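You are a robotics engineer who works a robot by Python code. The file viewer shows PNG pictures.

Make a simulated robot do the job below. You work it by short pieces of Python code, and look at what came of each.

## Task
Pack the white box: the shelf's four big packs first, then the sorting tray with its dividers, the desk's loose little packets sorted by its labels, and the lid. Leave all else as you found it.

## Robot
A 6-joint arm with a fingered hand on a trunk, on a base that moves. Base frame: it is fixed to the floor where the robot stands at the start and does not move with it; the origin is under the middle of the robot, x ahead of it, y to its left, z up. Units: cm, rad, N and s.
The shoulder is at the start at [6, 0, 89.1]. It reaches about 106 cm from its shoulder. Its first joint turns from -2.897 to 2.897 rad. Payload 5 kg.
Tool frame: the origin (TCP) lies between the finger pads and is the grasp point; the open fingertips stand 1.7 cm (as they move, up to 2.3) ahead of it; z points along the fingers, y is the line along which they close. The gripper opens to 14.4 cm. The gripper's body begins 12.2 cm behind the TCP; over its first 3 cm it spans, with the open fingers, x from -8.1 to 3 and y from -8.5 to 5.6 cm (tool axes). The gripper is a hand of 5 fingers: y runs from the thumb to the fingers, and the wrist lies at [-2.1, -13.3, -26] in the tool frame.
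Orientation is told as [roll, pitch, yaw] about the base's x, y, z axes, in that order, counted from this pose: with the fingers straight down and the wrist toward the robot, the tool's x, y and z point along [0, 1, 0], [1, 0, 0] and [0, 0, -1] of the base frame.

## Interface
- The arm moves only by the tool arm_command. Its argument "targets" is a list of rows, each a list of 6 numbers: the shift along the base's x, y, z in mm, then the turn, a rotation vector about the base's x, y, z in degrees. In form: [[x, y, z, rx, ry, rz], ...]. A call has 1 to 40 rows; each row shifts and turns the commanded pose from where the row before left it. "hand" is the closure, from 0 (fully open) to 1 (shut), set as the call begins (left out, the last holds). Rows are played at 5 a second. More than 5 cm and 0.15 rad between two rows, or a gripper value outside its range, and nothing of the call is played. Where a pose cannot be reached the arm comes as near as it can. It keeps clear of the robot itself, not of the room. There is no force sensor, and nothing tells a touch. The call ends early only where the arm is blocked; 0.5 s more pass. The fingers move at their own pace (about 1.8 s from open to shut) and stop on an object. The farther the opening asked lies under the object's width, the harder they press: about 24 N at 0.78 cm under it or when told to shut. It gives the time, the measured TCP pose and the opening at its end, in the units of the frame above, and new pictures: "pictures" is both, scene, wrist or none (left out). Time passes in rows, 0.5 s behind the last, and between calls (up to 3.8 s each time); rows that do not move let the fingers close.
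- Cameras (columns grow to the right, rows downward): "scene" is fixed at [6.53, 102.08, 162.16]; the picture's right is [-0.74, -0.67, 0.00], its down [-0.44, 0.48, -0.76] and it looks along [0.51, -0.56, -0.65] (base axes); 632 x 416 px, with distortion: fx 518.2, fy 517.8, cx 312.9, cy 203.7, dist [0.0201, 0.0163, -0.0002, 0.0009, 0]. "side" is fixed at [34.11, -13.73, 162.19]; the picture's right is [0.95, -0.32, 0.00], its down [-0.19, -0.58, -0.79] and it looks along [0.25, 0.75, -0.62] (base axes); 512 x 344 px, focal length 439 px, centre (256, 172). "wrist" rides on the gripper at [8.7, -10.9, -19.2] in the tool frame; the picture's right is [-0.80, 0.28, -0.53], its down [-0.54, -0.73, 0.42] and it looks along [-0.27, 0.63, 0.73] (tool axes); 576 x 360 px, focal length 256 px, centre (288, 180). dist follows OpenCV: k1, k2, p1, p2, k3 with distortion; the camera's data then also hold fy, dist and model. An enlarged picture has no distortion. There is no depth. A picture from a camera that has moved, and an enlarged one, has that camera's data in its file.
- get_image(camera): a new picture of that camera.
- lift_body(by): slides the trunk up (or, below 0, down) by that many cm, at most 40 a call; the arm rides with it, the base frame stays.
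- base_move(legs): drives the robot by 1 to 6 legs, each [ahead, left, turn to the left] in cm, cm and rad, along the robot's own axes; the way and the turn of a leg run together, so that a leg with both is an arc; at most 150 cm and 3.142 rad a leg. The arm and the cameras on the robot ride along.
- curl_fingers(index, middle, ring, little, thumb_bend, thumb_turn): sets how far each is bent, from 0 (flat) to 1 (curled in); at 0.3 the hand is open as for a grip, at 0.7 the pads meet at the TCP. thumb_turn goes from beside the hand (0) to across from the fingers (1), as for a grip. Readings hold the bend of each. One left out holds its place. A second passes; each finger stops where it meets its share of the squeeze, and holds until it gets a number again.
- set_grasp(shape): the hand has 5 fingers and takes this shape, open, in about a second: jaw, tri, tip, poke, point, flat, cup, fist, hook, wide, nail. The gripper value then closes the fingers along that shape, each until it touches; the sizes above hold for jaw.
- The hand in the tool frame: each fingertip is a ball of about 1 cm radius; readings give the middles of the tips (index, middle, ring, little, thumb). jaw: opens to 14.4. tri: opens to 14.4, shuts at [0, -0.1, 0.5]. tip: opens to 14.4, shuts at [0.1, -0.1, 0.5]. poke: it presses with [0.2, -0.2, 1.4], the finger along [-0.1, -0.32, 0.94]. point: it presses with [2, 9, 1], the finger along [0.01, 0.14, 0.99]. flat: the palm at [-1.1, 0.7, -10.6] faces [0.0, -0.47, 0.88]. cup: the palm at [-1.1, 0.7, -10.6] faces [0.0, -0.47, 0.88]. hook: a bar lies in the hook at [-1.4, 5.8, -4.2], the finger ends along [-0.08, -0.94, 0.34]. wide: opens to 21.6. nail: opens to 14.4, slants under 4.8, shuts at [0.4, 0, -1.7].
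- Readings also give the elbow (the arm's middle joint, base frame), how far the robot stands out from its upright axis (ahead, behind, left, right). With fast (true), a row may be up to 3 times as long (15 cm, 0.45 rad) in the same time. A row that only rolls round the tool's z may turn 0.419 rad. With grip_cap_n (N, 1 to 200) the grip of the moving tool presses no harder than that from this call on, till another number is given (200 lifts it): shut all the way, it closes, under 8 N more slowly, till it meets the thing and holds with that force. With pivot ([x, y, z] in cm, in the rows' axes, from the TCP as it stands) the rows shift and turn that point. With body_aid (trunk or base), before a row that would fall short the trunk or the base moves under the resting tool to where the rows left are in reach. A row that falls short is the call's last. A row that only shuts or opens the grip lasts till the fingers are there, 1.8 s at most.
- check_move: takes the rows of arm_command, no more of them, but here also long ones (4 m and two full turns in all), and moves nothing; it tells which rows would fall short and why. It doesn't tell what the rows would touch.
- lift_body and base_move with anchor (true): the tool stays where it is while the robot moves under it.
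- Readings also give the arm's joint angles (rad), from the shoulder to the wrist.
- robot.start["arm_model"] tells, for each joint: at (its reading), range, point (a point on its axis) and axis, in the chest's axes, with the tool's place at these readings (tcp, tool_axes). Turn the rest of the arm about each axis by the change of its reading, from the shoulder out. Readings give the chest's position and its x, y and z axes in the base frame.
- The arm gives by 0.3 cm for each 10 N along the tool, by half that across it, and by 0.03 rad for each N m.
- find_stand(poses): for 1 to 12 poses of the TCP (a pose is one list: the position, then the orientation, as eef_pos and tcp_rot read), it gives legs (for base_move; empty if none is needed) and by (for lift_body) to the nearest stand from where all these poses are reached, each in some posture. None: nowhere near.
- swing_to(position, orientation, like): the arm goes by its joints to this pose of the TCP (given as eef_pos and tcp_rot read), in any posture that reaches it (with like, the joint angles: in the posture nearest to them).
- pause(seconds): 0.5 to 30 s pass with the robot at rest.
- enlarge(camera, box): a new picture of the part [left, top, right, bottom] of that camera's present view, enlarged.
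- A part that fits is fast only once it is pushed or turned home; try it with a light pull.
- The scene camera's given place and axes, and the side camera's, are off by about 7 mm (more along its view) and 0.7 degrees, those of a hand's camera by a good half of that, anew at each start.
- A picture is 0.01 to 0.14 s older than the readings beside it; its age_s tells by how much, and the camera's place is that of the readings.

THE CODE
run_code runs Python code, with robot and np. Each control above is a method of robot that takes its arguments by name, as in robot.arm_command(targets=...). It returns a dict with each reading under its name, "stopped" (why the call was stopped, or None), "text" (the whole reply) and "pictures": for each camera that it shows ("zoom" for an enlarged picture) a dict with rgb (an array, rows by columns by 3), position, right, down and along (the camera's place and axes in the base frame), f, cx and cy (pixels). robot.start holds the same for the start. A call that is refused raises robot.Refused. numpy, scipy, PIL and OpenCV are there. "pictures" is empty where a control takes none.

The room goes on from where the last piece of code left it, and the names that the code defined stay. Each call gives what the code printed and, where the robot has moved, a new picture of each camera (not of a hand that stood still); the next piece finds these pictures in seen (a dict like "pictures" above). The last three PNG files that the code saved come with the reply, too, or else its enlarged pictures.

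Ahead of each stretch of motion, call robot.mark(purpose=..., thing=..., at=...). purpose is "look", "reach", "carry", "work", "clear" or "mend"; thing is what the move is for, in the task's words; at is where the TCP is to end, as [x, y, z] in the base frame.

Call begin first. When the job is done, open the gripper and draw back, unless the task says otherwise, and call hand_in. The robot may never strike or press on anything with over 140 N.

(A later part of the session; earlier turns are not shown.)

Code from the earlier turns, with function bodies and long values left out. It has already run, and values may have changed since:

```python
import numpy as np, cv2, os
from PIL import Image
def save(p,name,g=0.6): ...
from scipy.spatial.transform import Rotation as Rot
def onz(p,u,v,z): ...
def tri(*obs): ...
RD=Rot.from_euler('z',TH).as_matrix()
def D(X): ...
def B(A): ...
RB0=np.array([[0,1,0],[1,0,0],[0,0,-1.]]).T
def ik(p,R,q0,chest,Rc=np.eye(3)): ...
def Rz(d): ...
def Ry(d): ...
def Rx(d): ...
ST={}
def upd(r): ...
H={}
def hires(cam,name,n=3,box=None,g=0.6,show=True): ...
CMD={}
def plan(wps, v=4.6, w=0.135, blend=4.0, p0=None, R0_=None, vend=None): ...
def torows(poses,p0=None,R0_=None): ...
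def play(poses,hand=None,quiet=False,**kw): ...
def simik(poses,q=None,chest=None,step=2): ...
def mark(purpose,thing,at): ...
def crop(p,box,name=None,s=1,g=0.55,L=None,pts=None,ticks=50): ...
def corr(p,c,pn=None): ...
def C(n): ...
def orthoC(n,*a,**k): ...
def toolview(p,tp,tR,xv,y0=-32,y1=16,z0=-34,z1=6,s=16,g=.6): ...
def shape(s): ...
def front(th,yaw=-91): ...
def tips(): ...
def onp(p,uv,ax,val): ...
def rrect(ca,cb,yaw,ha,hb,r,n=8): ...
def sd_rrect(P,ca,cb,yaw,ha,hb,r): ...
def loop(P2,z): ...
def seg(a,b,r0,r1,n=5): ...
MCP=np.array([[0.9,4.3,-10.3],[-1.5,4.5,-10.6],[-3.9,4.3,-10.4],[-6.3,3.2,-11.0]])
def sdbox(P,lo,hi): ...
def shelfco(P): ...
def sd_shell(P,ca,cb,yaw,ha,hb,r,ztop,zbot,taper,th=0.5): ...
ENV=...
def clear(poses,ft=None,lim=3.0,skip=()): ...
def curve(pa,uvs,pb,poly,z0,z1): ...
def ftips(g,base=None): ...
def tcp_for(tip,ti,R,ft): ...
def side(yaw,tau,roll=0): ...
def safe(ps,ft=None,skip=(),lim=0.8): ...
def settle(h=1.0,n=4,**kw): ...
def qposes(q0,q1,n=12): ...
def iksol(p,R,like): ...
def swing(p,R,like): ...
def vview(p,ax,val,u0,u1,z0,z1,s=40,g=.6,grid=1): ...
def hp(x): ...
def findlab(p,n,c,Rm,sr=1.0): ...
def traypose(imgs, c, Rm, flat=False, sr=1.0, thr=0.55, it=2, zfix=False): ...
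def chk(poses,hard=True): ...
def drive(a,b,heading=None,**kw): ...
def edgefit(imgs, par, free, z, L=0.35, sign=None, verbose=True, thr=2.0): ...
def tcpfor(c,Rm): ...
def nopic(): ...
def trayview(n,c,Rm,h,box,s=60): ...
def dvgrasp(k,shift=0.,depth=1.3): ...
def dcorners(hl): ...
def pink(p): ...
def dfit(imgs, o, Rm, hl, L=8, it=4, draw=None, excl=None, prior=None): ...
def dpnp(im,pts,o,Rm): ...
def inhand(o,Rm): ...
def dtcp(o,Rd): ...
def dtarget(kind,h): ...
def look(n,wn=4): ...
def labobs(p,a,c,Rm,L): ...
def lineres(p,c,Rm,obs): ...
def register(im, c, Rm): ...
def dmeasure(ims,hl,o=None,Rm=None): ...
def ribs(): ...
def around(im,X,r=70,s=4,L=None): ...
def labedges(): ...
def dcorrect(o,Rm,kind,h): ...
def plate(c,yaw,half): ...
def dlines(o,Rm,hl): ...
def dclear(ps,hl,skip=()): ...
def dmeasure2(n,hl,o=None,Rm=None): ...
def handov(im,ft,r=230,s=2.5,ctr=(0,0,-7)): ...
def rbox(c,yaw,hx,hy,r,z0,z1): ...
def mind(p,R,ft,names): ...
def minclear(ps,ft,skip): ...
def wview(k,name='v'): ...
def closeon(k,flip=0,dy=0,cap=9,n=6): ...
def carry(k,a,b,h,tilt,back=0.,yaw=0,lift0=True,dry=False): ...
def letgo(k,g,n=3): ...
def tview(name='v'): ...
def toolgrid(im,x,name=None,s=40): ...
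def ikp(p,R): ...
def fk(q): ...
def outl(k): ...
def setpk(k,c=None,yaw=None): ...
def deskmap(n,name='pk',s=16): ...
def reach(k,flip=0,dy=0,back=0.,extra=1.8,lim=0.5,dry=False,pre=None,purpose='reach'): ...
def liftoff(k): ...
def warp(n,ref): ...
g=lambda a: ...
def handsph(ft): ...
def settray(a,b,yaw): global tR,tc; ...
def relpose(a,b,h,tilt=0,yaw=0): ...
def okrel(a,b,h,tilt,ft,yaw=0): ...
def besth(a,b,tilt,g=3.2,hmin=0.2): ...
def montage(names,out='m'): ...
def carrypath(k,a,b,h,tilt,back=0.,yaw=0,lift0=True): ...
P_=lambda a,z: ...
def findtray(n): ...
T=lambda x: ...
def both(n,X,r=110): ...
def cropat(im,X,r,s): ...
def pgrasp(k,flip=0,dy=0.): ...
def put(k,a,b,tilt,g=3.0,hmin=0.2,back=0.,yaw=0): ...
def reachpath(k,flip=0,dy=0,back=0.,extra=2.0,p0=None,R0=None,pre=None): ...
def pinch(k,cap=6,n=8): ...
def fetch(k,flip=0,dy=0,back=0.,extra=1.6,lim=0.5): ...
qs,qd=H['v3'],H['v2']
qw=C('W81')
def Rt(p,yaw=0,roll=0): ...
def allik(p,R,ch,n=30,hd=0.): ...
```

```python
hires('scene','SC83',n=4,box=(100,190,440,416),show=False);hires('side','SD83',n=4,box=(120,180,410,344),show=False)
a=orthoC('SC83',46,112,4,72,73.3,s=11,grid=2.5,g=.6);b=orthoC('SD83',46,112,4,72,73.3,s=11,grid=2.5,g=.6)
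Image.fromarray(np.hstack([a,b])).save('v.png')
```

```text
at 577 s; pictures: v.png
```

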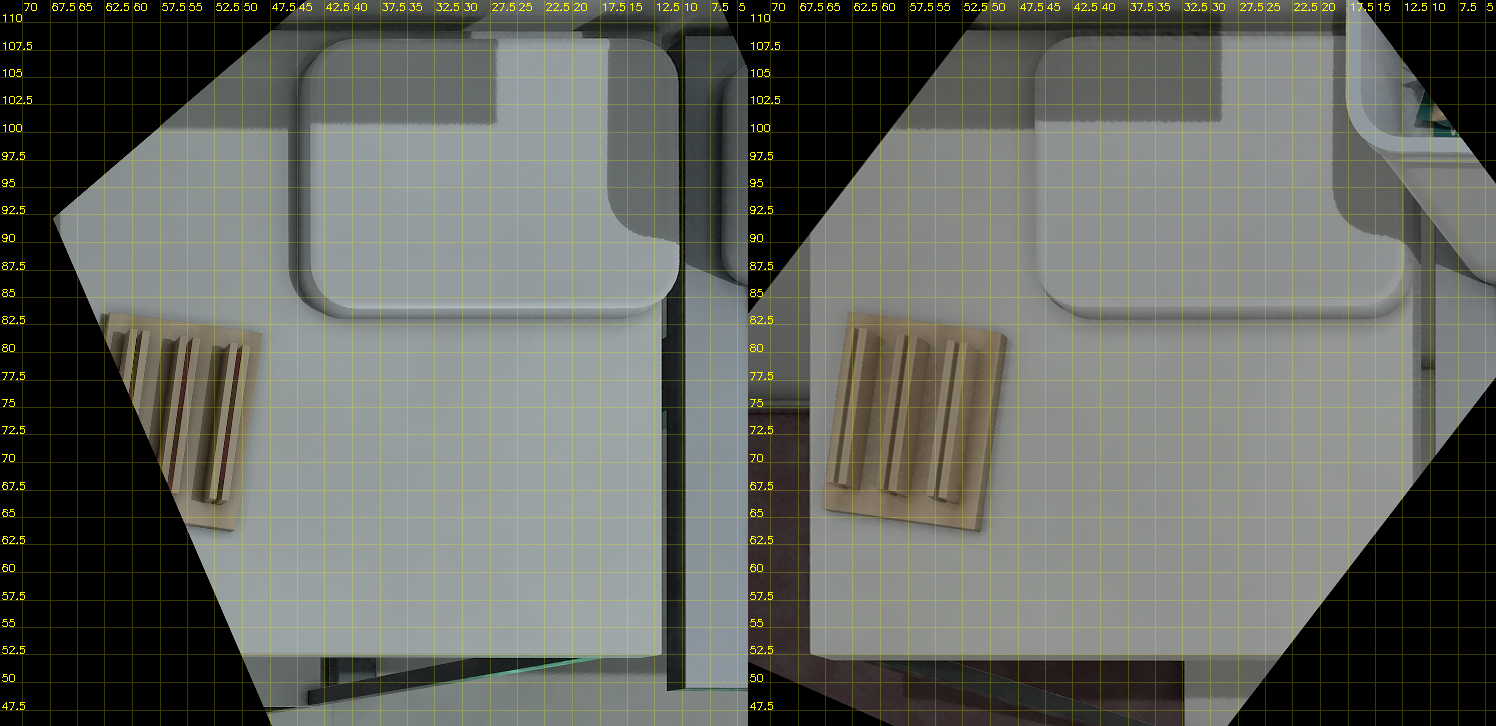

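```python
LID=dict(a=95.25,b=28.2,yaw=0.1)
ENV['lid']=lambda P:rbox((LID['a'],LID['b']),LID['yaw'],12.25,16.62,4.3,73.3,74.9)(P)
ENV['rack']=rbox((73.6,57),-7.7,9.2,7.3,.1,73.3,75.6);ENV['table']=lambda P:sdbox(P,(52.5,11.6,60),(110,66.5,73.3))
p0=CMD['p'].copy()
ps=plan([(p0+[-6,2,3],None),((77,4,97),Ry(-5)@RB0),((74,29,84),RB0)],blend=8)
print(minclear(ps,ST['fingertips'],()));simik(ps);chk(ps)
assert all(v[0]>1 for v in minclear(ps,ST['fingertips'],()).values())
mark('reach','lid',(76.5,29.5,73));play(ps);shape('flat');FLAT=ST['fingertips'].copy();print(tips(),ST['bend'])
hires('scene','SCp',n=4,box=(190,150,400,300),show=False);save(H['SCp'],'v.png')
```

```text
{}
ik err 0.0 maxstep [0.15 0.18 0.   0.16 0.14 0.18 0.11] 
 end [-0.93  0.66  0.    1.04 -0.93  1.28  0.74] min [-0.93  0.12  0.    1.04 -0.93  0.54  0.16] max [-0.13  0.66  0.    1.54 -0.38  1.28  0.74]
every row is in reach
t 580.9 p [73.99 29.27 83.86] err [-0.01  0.27 -0.14] rerr [-0.29  0.23 -0.15] open 3.09 q [-0.92  0.67  0.    1.03 -0.93  1.29  0.74] chest [ 14.54 -25.43  85.96] stopped None
[[1.58, 12.98, -2.95], [-1.59, 14.23, -1.8], [-4.76, 12.69, -2.42], [-7.93, 9.75, -4.25], [6.33, 7.63, -6.51]] 13.61
[[87.09 30.81 86.76]
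 [88.33 27.64 85.62]
 [86.79 24.47 86.25]
 [83.84 21.32 88.09]
 [81.76 35.59 90.32]] [0.05 0.04 0.07 0.11 0.32 0.09]
at 582 s; pictures: scene, wrist, side, v.png
```

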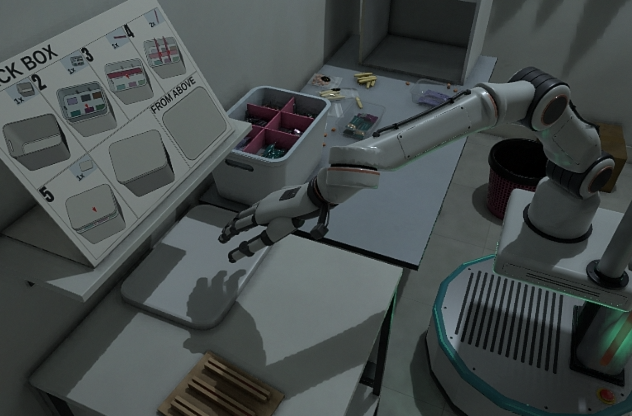

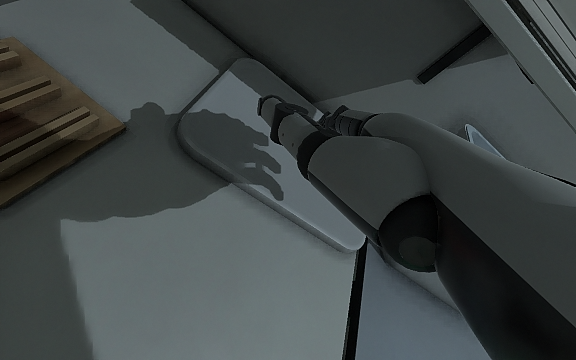

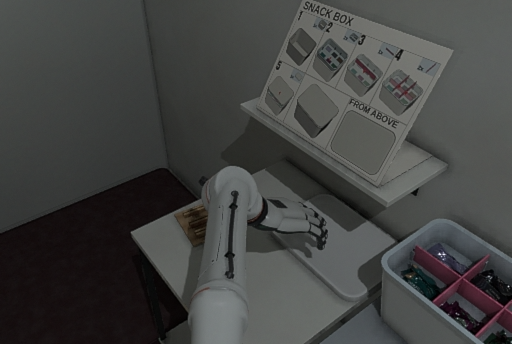

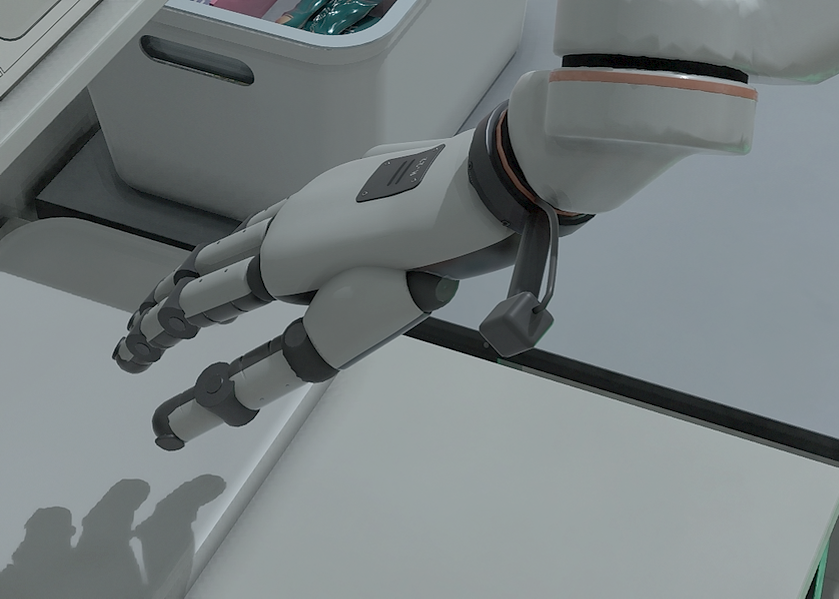

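```python
r=robot.get_image(camera='wrist');print([k for k in r.keys()]);
if 'fingertips' in r: upd(r)
print(ST['fingertips'],ST['bend']);nopic()
```

```text
['stopped', 'text', 'taken', 'pictures']
[[ 1.58 12.98 -2.95]
 [-1.59 14.23 -1.8 ]
 [-4.76 12.69 -2.42]
 [-7.93  9.75 -4.25]
 [ 6.33  7.63 -6.51]] [0.05 0.04 0.07 0.11 0.32 0.09]
at 582 s; pictures: none.png
```

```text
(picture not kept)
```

```python
p=np.array([77.5,29.6,75.8]);ps=plan([(p,RB0)],v=3.5,vend=1.0);chk(ps);play(ps);print(ST['fingertips'],tips(),ST['bend'])
hires('scene','SCp',n=6,box=(170,190,330,300),show=False);save(H['SCp'],'v.png')
```

```text
every row is in reach
t 583.3 p [77.53 29.76 75.53] err [ 0.03  0.16 -0.27] rerr [-0.29  0.34 -0.15] open 13.61 q [-0.89  0.79  0.    1.02 -0.91  1.14  0.83] chest [ 14.57 -25.43  85.96] stopped None
[[ 1.66 13.58 -3.43]
 [-1.55 15.1  -2.78]
 [-4.6  13.85 -3.34]
 [-7.81 10.73 -5.11]
 [ 5.83  8.04 -6.63]] [[91.14 31.4  78.87]
 [92.65 28.18 78.23]
 [91.39 25.14 78.81]
 [88.27 21.95 80.61]
 [85.63 35.6  82.08]] [0.01 0.   0.   0.01 0.25 0.01]
at 583 s; pictures: scene, wrist, side, v.png
```

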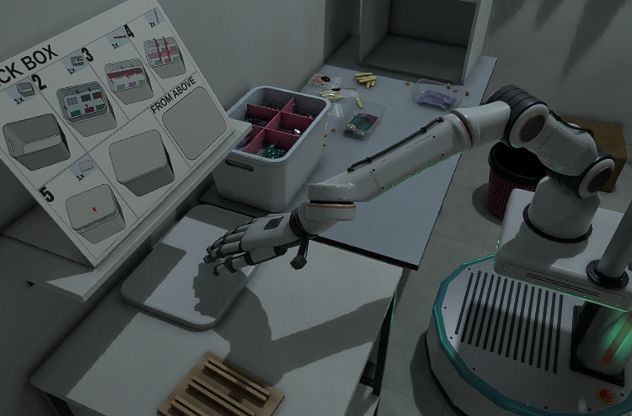

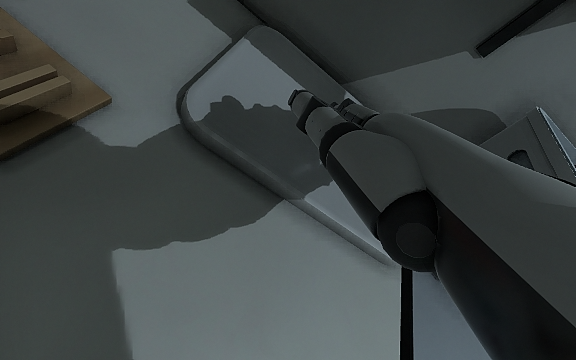

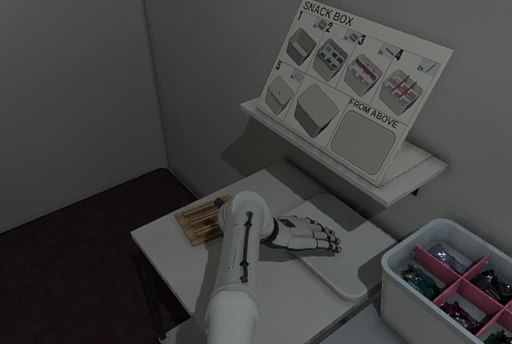

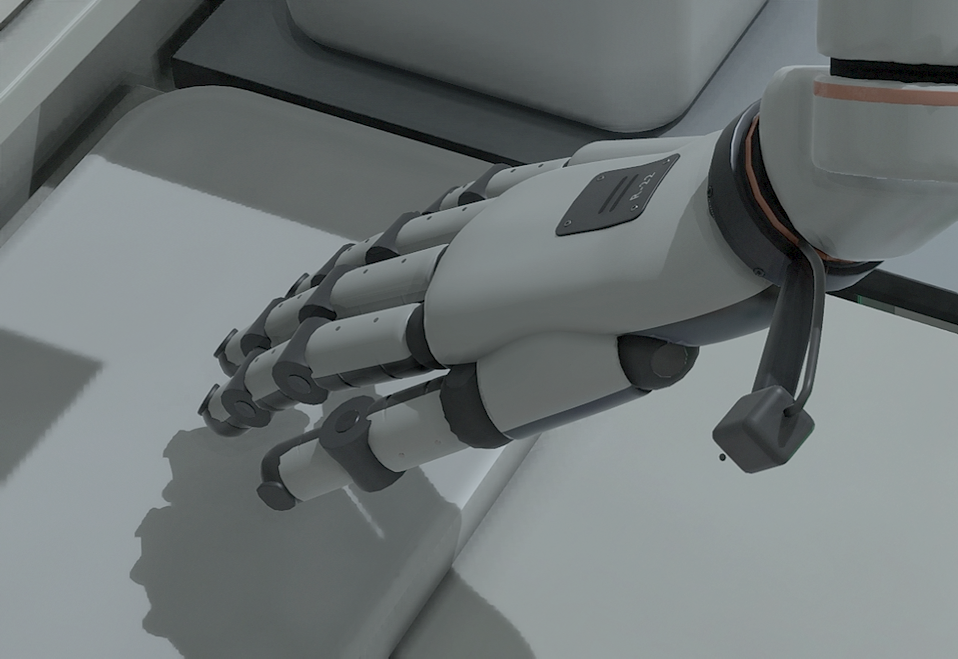

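```python
FLAT=ST['fingertips'].copy();Rf=Ry(-8)@RB0
def fp(a,b,z):return np.array([a,b,z])-Rf@FLAT[1]+[0,-.15,.25]
ps=plan([(fp(92.6,28.2,76.3),Rf)],v=1.5,w=.06,vend=1)+[(fp(92.6,28.2,z),Rf) for z in(75.6,75.0,74.7)]
ps2=plan([(fp(78.6,29.0,74.7),Rf)],v=2.5,p0=ps[-1][0],R0_=Rf)
ps3=plan([(fp(56.6,29.7,74.7),Rf)],v=2.5,p0=ps2[-1][0],R0_=Rf);simik(ps+ps2+ps3);chk(ps+ps2+ps3)
play(ps);print(tips(),ST['fingertips'])
mark('work','lid',ps3[-1][0]);play(ps2);print(tips())
def lidmap(n,z=74.9,a0=44,a1=100):
    hires('scene',n,n=4,box=(110,190,440,416),show=False);return orthoC(n,a0,a1,5,55,z,s=16,name='v',grid=2.5,g=.6)
lidmap('SC84');None
```

```text
ik err 0.0 maxstep [0.08 0.06 0.   0.11 0.11 0.09 0.15] 
 end [-1.49  0.47  0.    1.74 -1.28  1.27  1.66] min [-1.49  0.47  0.    1.05 -1.29  0.95  0.87] max [-0.89  0.79  0.    1.74 -0.93  1.27  1.66]
every row is in reach
t 585.4 p [78.02 29.92 70.2 ] err [-0.01  0.32  0.1 ] rerr [ 0.06 -0.88 -0.03] open 13.61 q [-0.93  0.79  0.    1.23 -1.16  0.94  1.23] chest [ 14.53 -25.45  85.96] stopped None
[[90.91 31.57 75.69]
 [92.67 28.36 75.61]
 [91.25 25.31 75.73]
 [87.83 22.1  76.9 ]
 [84.89 35.7  78.06]] [[ 1.66 13.58 -3.43]
 [-1.55 15.31 -3.09]
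 [-4.6  13.93 -3.43]
 [-7.81 10.73 -5.11]
 [ 5.79  8.   -6.7 ]]
t 587.5 p [64.31 30.67 70.35] err [0.28 0.27 0.25] rerr [ 0.17 -1.51  0.11] open 13.61 q [-1.12  0.6   0.    1.54 -1.29  1.02  1.48] chest [ 14.5  -25.45  85.96] stopped None
[[77.13 32.34 75.98]
 [78.63 29.15 75.57]
 [77.49 26.08 76.02]
 [74.06 22.86 77.14]
 [71.08 36.45 78.3 ]]
at 588 s; pictures: scene, wrist, side, v.png
```

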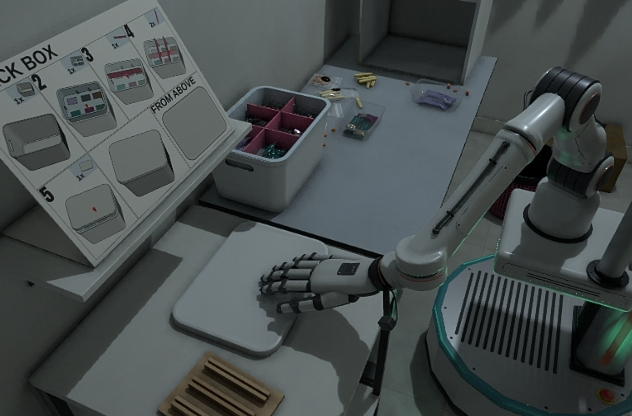

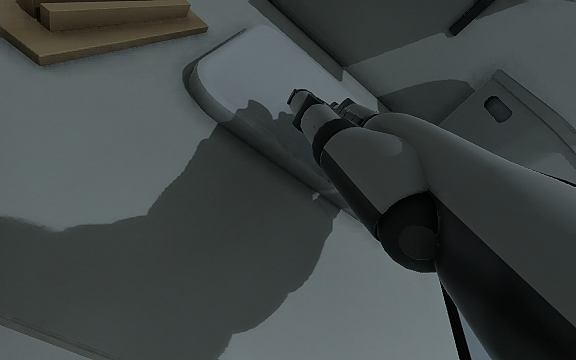

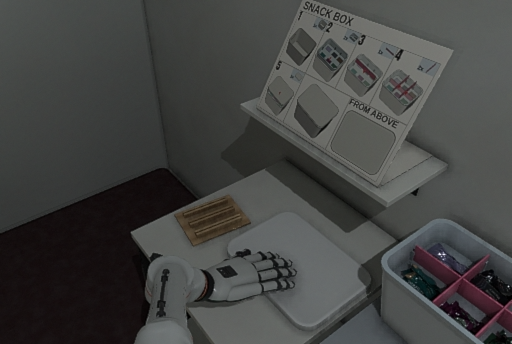

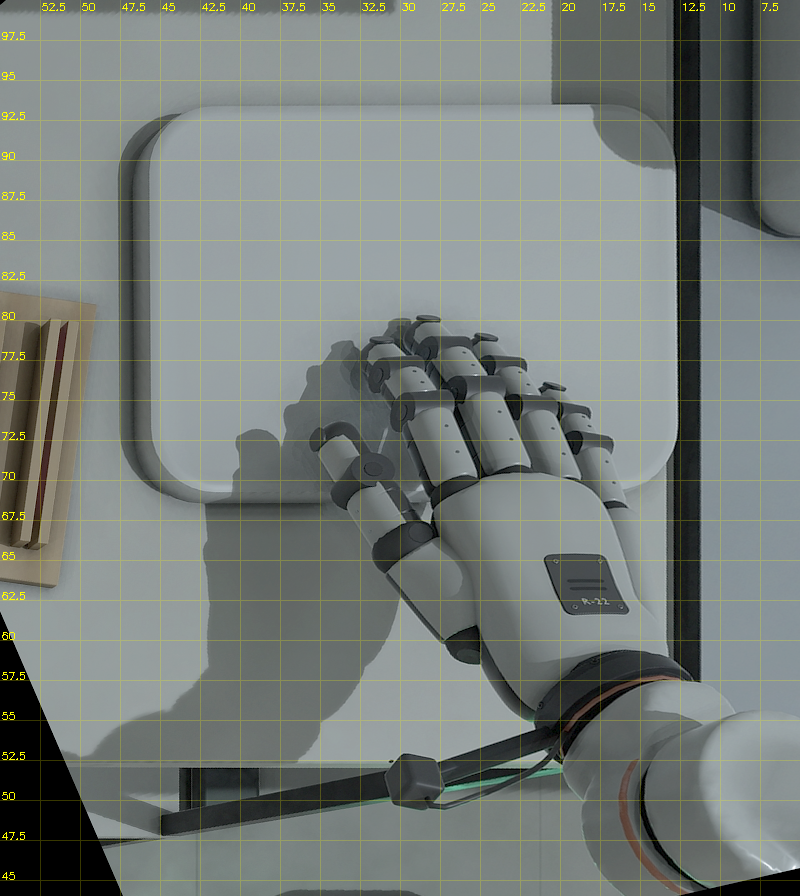

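```python
ps3=plan([(fp(56.0,29.6,74.7),Rf)],v=2.8);p=ps3[-1][0]
ps4=[(p+[0,0,.8],Rf),(p+[-.3,0,2.5],Rf),(p+[-1,0,5.5],Rf)];chk(ps3+ps4)
play(ps3+ps4)
lidmap('SC85',a0=40,a1=80);hires('side','SD85',n=4,box=(120,220,350,344),show=False)
save(H['SD85'],'v2.png')
```

```text
every row is in reach
t 591.5 p [40.61 31.26 75.47] err [ 0.18  0.26 -0.13] rerr [ 0.06  0.32 -0.03] open 13.61 q [-1.51  0.39  0.    1.71 -1.26  1.37  1.54] chest [ 14.41 -25.47  85.91] stopped None
at 592 s; pictures: scene, wrist, side, v.png, v2.png
```

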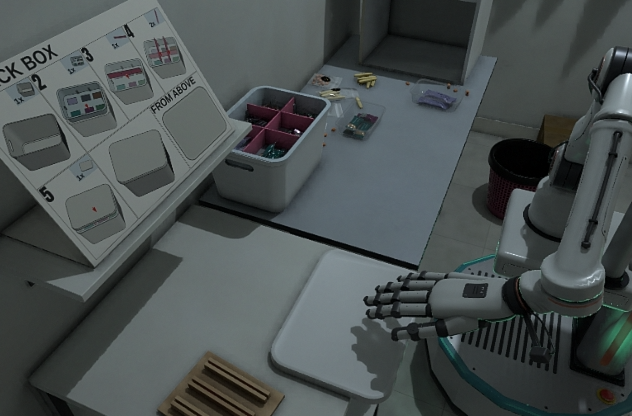

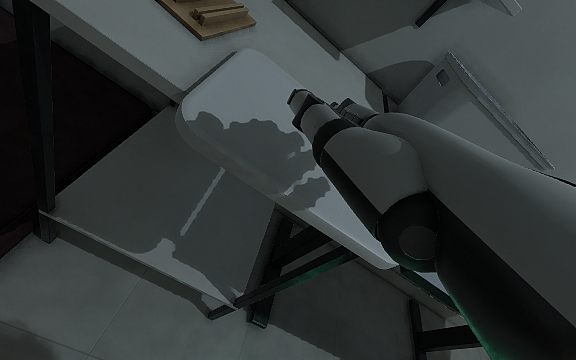

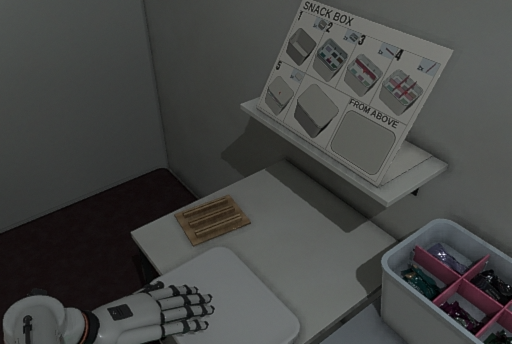

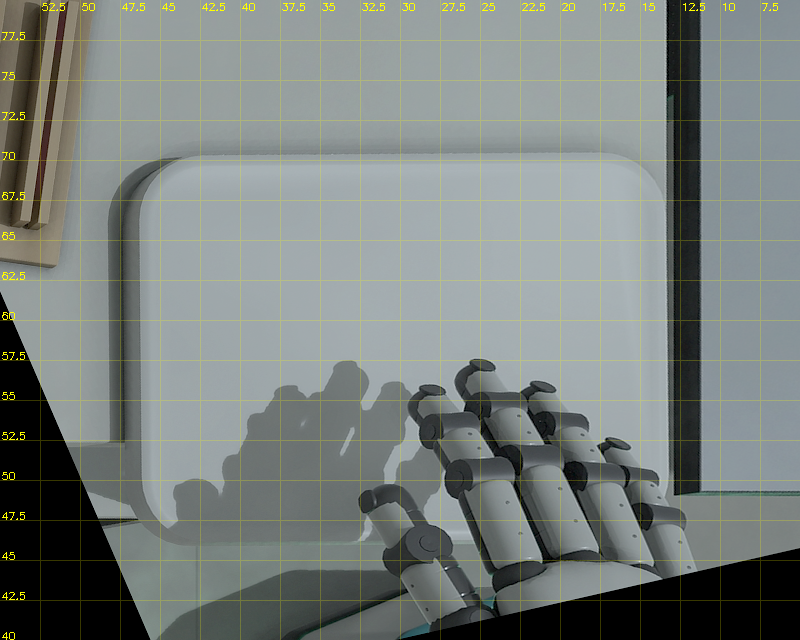

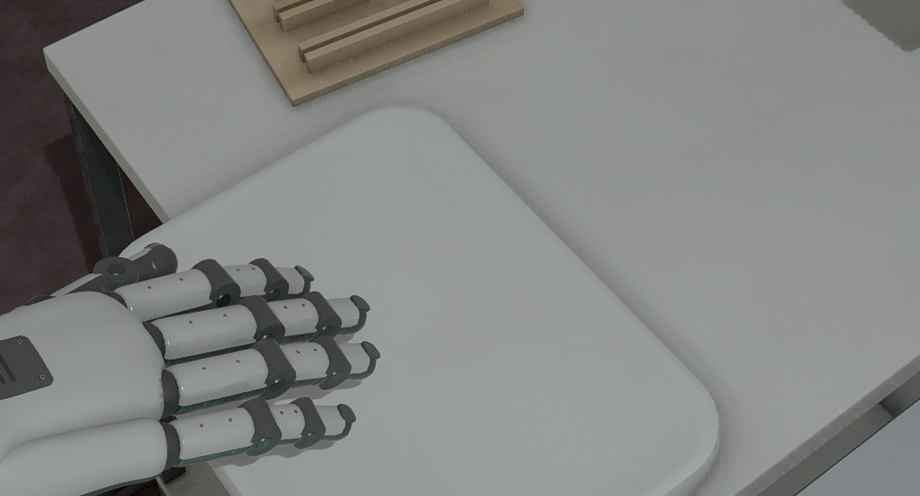

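```python
par=edgefit(['SC85'],[58.2,29.8,0,12.2,16.5,4.1],[0,1,2],74.9,L=.4);LID.update(a=58.2,b=29.85,yaw=0.3)
WR=np.array([-2.1,-13.3,-26]);FA=np.array([0,.6,.8])
Rg=Rt(14);pc=np.array([46.0+2.9,29.85,74.78]);pg=pc-Rg@[0,-.1,.55];ppre=pg+[-6.3,0,0]
R0_=CMD['R'].copy();w0=CMD['p']+R0_@WR;w1=ppre+Rg@WR;print(w0,w1)
a0,a1=R0_@FA,Rg@FA;sw=np.cross(a0,a1);sw*=np.arcsin(np.linalg.norm(sw))/np.linalg.norm(sw)
def rollpath(sg,n=26):
    out=[]
    for t in np.linspace(0,1,n+1)[1:]:
        e=lambda x:(lambda y:y*y*(3-2*y)*.5+y*.5)(np.clip(x,0,1))
        u=e((t-.06)/.94);R=Rot.from_rotvec(sw*e((t-.15)/.85)).as_matrix()@R0_@Rot.from_rotvec(FA*sg*np.pi*u).as_matrix()
        w=w0+(w1-w0)*[e(t/.4),e(t),e((t-.2)/.8)];out.append((w-R@WR,R))
    out[-1]=(ppre,Rg);return out
FS=np.array(sum([seg(MCP[i],FLAT[i],1.25,1.1) for i in range(4)],[])+seg(np.array([1,-3,-14.]),FLAT[4],2.5,1.3)+seg((8.9,-11.3,-19.8),(0,-9,-20.3),1.9,1.0)+seg((-2,2.6,-11.7),(-2,-5,-17),4,4))
for sg in(1,-1):
    ps=rollpath(sg);print(sg,{n:round(min((ENV[n](p+FS[:,:3]@R.T)-FS[:,3]).min() for p,R in ps),1) for n in('lid','table','desk')},np.abs(np.array(torows(ps))).max(0),np.linalg.norm(np.array(torows(ps))[:,3:],axis=1).max());simik(ps,step=1);chk(ps,hard=False)
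nopic()
```

```text
['SC85'] [58.21 29.77  0.43 12.2  16.5   4.1 ] 144 med 0.025
[23.64 28.9  99.49] [13.65 31.95 81.16]
1 {'lid': np.float64(1.2), 'table': np.float64(6.0), 'desk': np.float64(12.5)} [10.36  4.82  4.21  7.59  1.29  5.59] 9.283985416675547
ik err 21.704 maxstep [0.02 0.31 0.   0.46 0.22 0.23 0.18] 
 end [-1.63  1.51  0.    0.03 -2.38  2.86  3.  ] min [-1.7   0.4   0.    0.03 -2.38  1.39  1.55] max [-1.53  1.55  0.    1.71 -1.27  2.86  3.  ]
would fall short: row 13, 14, 15, 16, 17, 18, 19, 20, 21, 22, 23, 24, 25, 26, 27 (row 13: joint 6 at its end (1 is at the shoulder); short by 0.7 cm and 0.122 rad; another posture of the arm reaches the last pose; with body_aid the robot looks for a place from which the rows are in reach)
-1 {'lid': np.float64(1.4), 'table': np.float64(6.0), 'desk': np.float64(15.5)} [9.98 7.8  3.07 6.78 3.66 5.59] 9.283985416675547
ik err 0.0 maxstep [0.02 0.02 0.   0.01 0.02 0.02 0.14] 
 end [-1.69  0.76  0.    1.63 -1.69  1.62 -1.24] min [-1.7   0.4   0.    1.63 -1.69  1.39 -1.24] max [-1.53  0.76  0.    1.71 -1.27  1.62  1.55]
every row is in reach
at 592 s; pictures: scene, wrist, side, none.png
```

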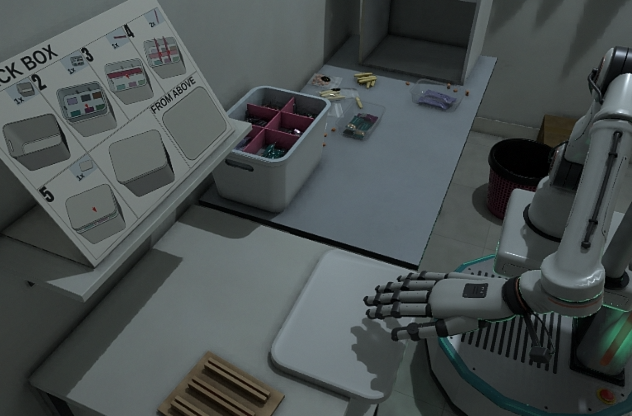

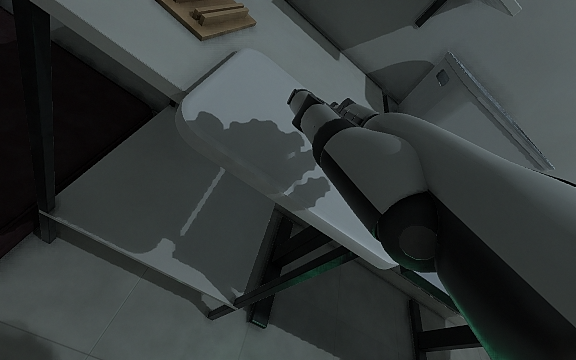

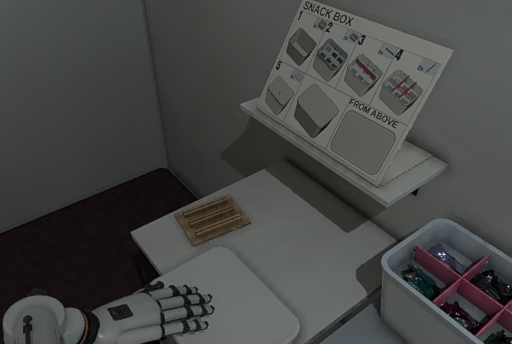

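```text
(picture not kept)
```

```python
LID.update(a=58.2,b=29.8,yaw=0.4);Rg=Rt(14,0.4);pc=np.array([45.95+2.9,29.72,74.78]);pg=pc-Rg@[0,-.1,.55];ppre=pg+[-7,0,0]
w1=ppre+Rg@WR;a0,a1=R0_@FA,Rg@FA;sw=np.cross(a0,a1);sw*=np.arcsin(np.linalg.norm(sw))/np.linalg.norm(sw)
ps=rollpath(-1,29);print([round(min(ENV['lid'](p+FS[:,:3]@R.T)-FS[:,3]),1) for p,R in ps],np.linalg.norm(np.array(torows(ps))[:,3:],axis=1).max());chk(ps)
mark('reach','lid',pg);play(ps);shape('tri');print(tips())
hires('wrist','W86',n=2,show=False);p=C('W86')
def lidlines(c,R,z=0):
    P=rrect(0,0,0,12.22,16.58,4.2,6);P=np.c_[P,np.full(len(P),z)]@R.T+c;return [(P[i],P[(i+1)%len(P)]) for i in range(len(P))]
crop(p,(0,0,*p['rgb'].shape[1::-1]),'v',L=lidlines(np.array([LID['a'],LID['b'],74.9]),Rz(LID['yaw'])),pts=tips());None
```

```text
[np.float64(4.5), np.float64(4.4), np.float64(4.4), np.float64(4.3), np.float64(4.2), np.float64(4.0), np.float64(3.4), np.float64(3.0), np.float64(2.7), np.float64(2.2), np.float64(2.1), np.float64(2.1), np.float64(2.4), np.float64(2.2), np.float64(2.3), np.float64(2.6), np.float64(3.1), np.float64(4.0), np.float64(4.5), np.float64(4.9), np.float64(5.5), np.float64(6.3), np.float64(7.2), np.float64(8.1), np.float64(8.9), np.float64(9.7), np.float64(10.4), np.float64(10.9), np.float64(10.9)] 8.327039616480082
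every row is in reach
t 597.8 p [41.35 29.98 74.49] err [ 0.01  0.26 -0.06] rerr [ 0.14 -0.14  0.01] open 13.61 q [-1.71  0.76  0.    1.64 -1.7   1.62 -1.23] chest [ 14.38 -25.45  85.92] stopped None
[[1.21, 8.62, 0.33], [-1.18, 8.57, 0.51], [-3.59, -1.13, -7.0], [-5.37, -1.26, -7.83], [1.09, -7.3, 0.57]] 13.97
[[43.79 28.79 66.24]
 [43.93 31.18 66.33]
 [34.24 33.51 73.88]
 [33.39 35.29 73.8 ]
 [40.09 28.87 81.72]]
at 599 s; pictures: scene, wrist, side, v.png
```

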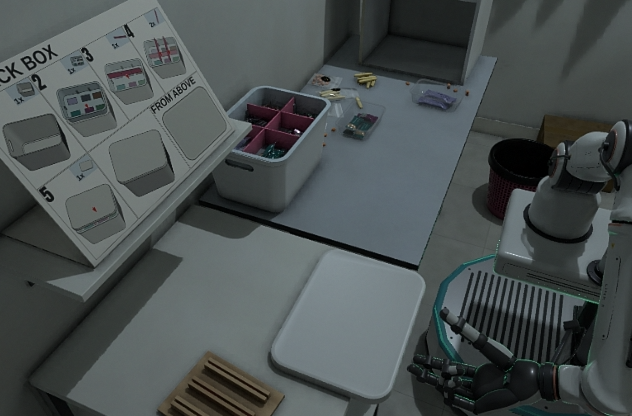

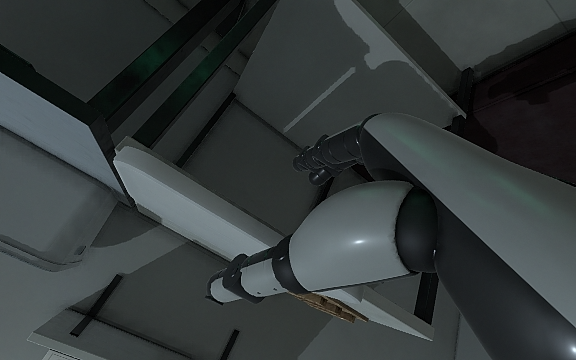

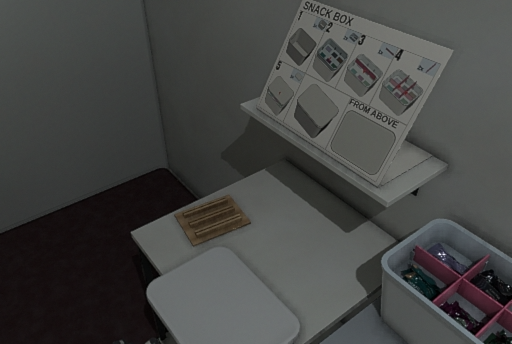

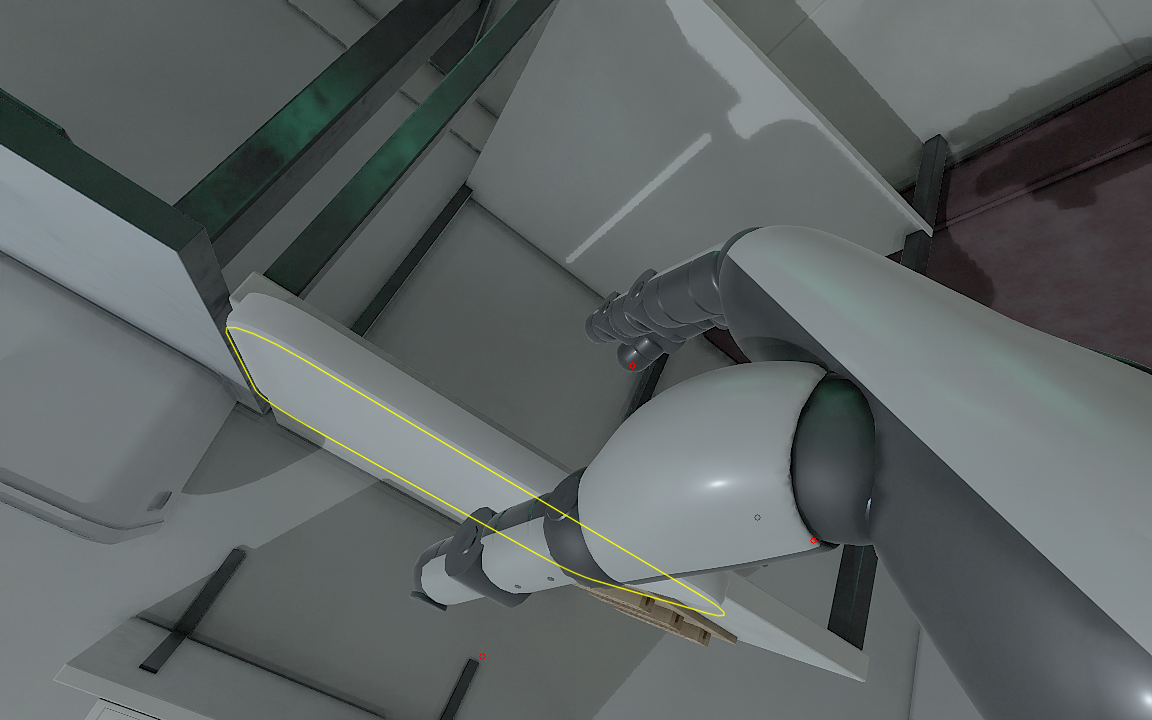

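```python
pg2=pg+[0,-.2,-.15];ps=plan([(pg2,Rg)],v=1.4,vend=.6);chk(ps);print(len(ps))
play(ps,hand=1-5.8/14.4,grip_cap_n=40);print(tips())
hires('wrist','W87',n=3,box=(90,120,400,340),show=False);p=C('W87')
crop(p,(0,0,*p['rgb'].shape[1::-1]),'v',L=lidlines(np.array([LID['a'],LID['b'],74.9]),Rz(LID['yaw'])),pts=tips())
hires('scene','SC87',n=6,box=(345,280,450,380),show=False);crop(C('SC87'),(0,0,*H['SC87']['rgb'].shape[1::-1]),'v2',s=1.5,pts=tips());None
```

```text
every row is in reach
7
t 600.6 p [48.35 29.62 74.31] err [ 0.01  0.11 -0.09] rerr [ 0.08 -0.25  0.11] open 5.61 q [-1.59  0.75  0.    1.67 -1.74  1.52 -1.2 ] chest [ 14.4  -25.44  85.91] stopped None
[[49.74 28.43 70.85]
 [49.78 30.85 70.75]
 [40.29 33.04 73.35]
 [39.44 34.77 73.22]
 [47.9  29.65 77.9 ]]
at 601 s; pictures: scene, wrist, side, v.png, v2.png
```

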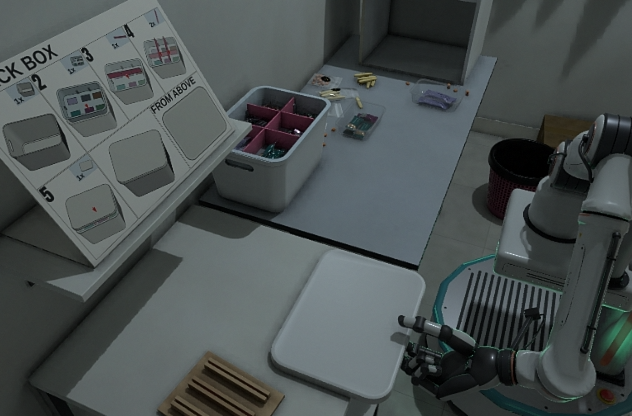

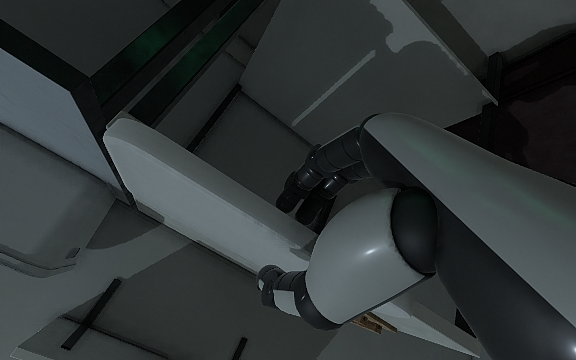

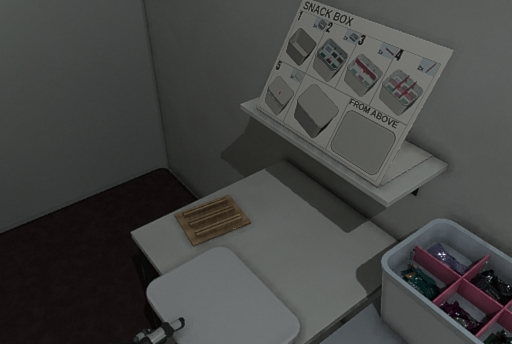

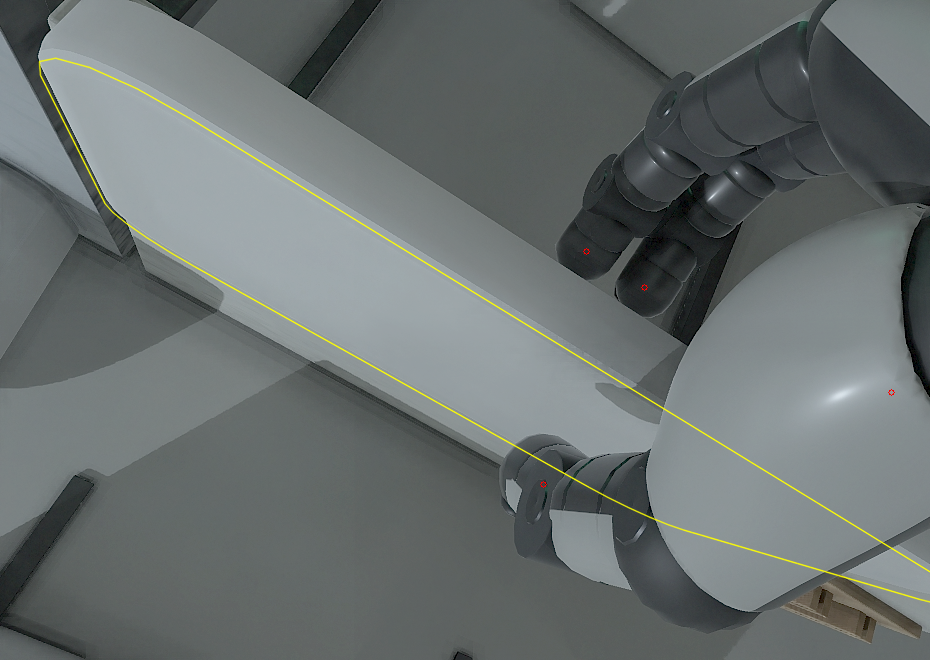

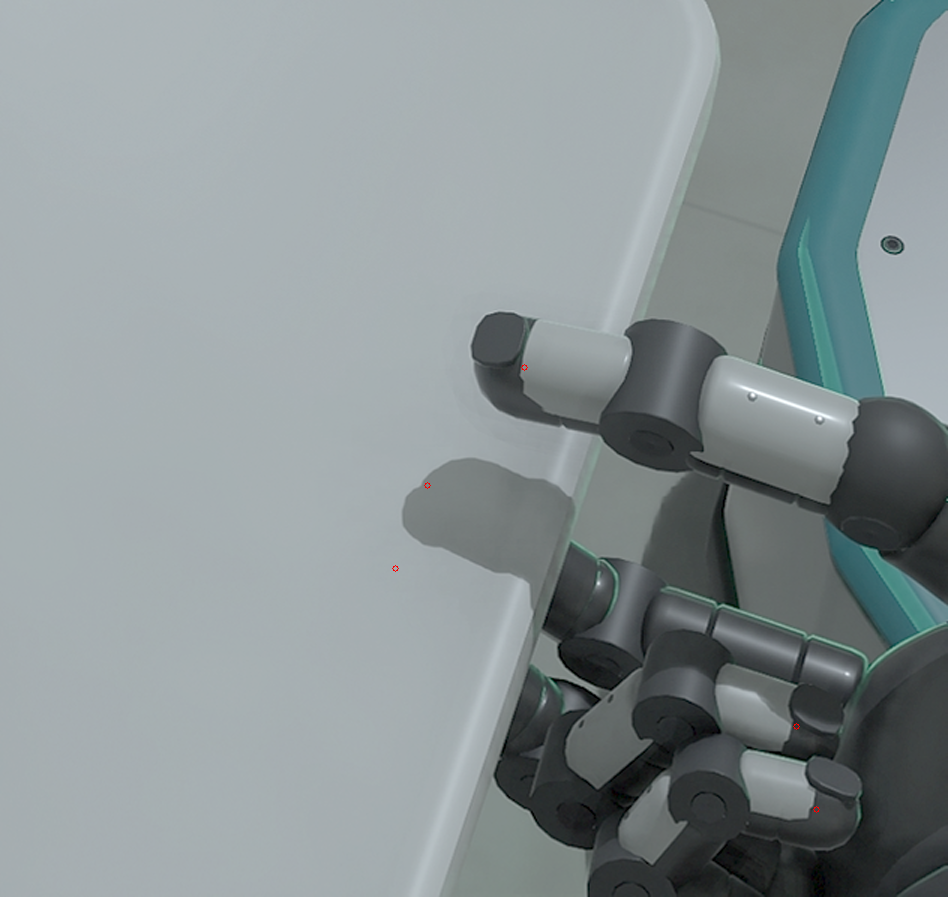

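```python
p=CMD['p']+[0,0,.25];play([(p,Rg)]*8,hand=1,grip_cap_n=24);print(ST['fingertips'][[0,1,4]],tips()[[0,1,4]])
def lidpics(n,sc=(250,220,450,416),sd=(130,215,330,344)):
    hires('wrist','W%d'%n,n=3,box=(70,90,440,350),show=False);hires('scene','SC%d'%n,n=4,box=sc,show=False);hires('side','SD%d'%n,n=4,box=sd,show=False);return['W%d'%n,'SC%d'%n,'SD%d'%n]
def lidshow(ims,c,R,extra=[]):
    for im,nm in zip(ims,('v','v2','v3')):
        p=C(im);crop(p,(0,0,*p['rgb'].shape[1::-1]),nm,L=lidlines(c,R)+extra)
ims=lidpics(88);lidshow(ims,np.array([LID['a'],LID['b'],74.8]),Rz(LID['yaw']))
```

```text
t 602.7 p [48.37 29.64 74.47] err [ 0.03  0.12 -0.18] rerr [ 0.05 -0.25  0.05] open 0.0 q [-1.59  0.74  0.    1.68 -1.74  1.52 -1.2 ] chest [ 14.4  -25.44  85.91] stopped None
[[ 1.19  0.88  0.53]
 [-1.21  0.98  0.59]
 [-0.03 -1.26  0.39]] [[49.11 28.45 73.75]
 [49.18 30.85 73.67]
 [48.44 29.66 75.79]]
at 603 s; pictures: scene, wrist, side, v.png, v2.png, v3.png
```

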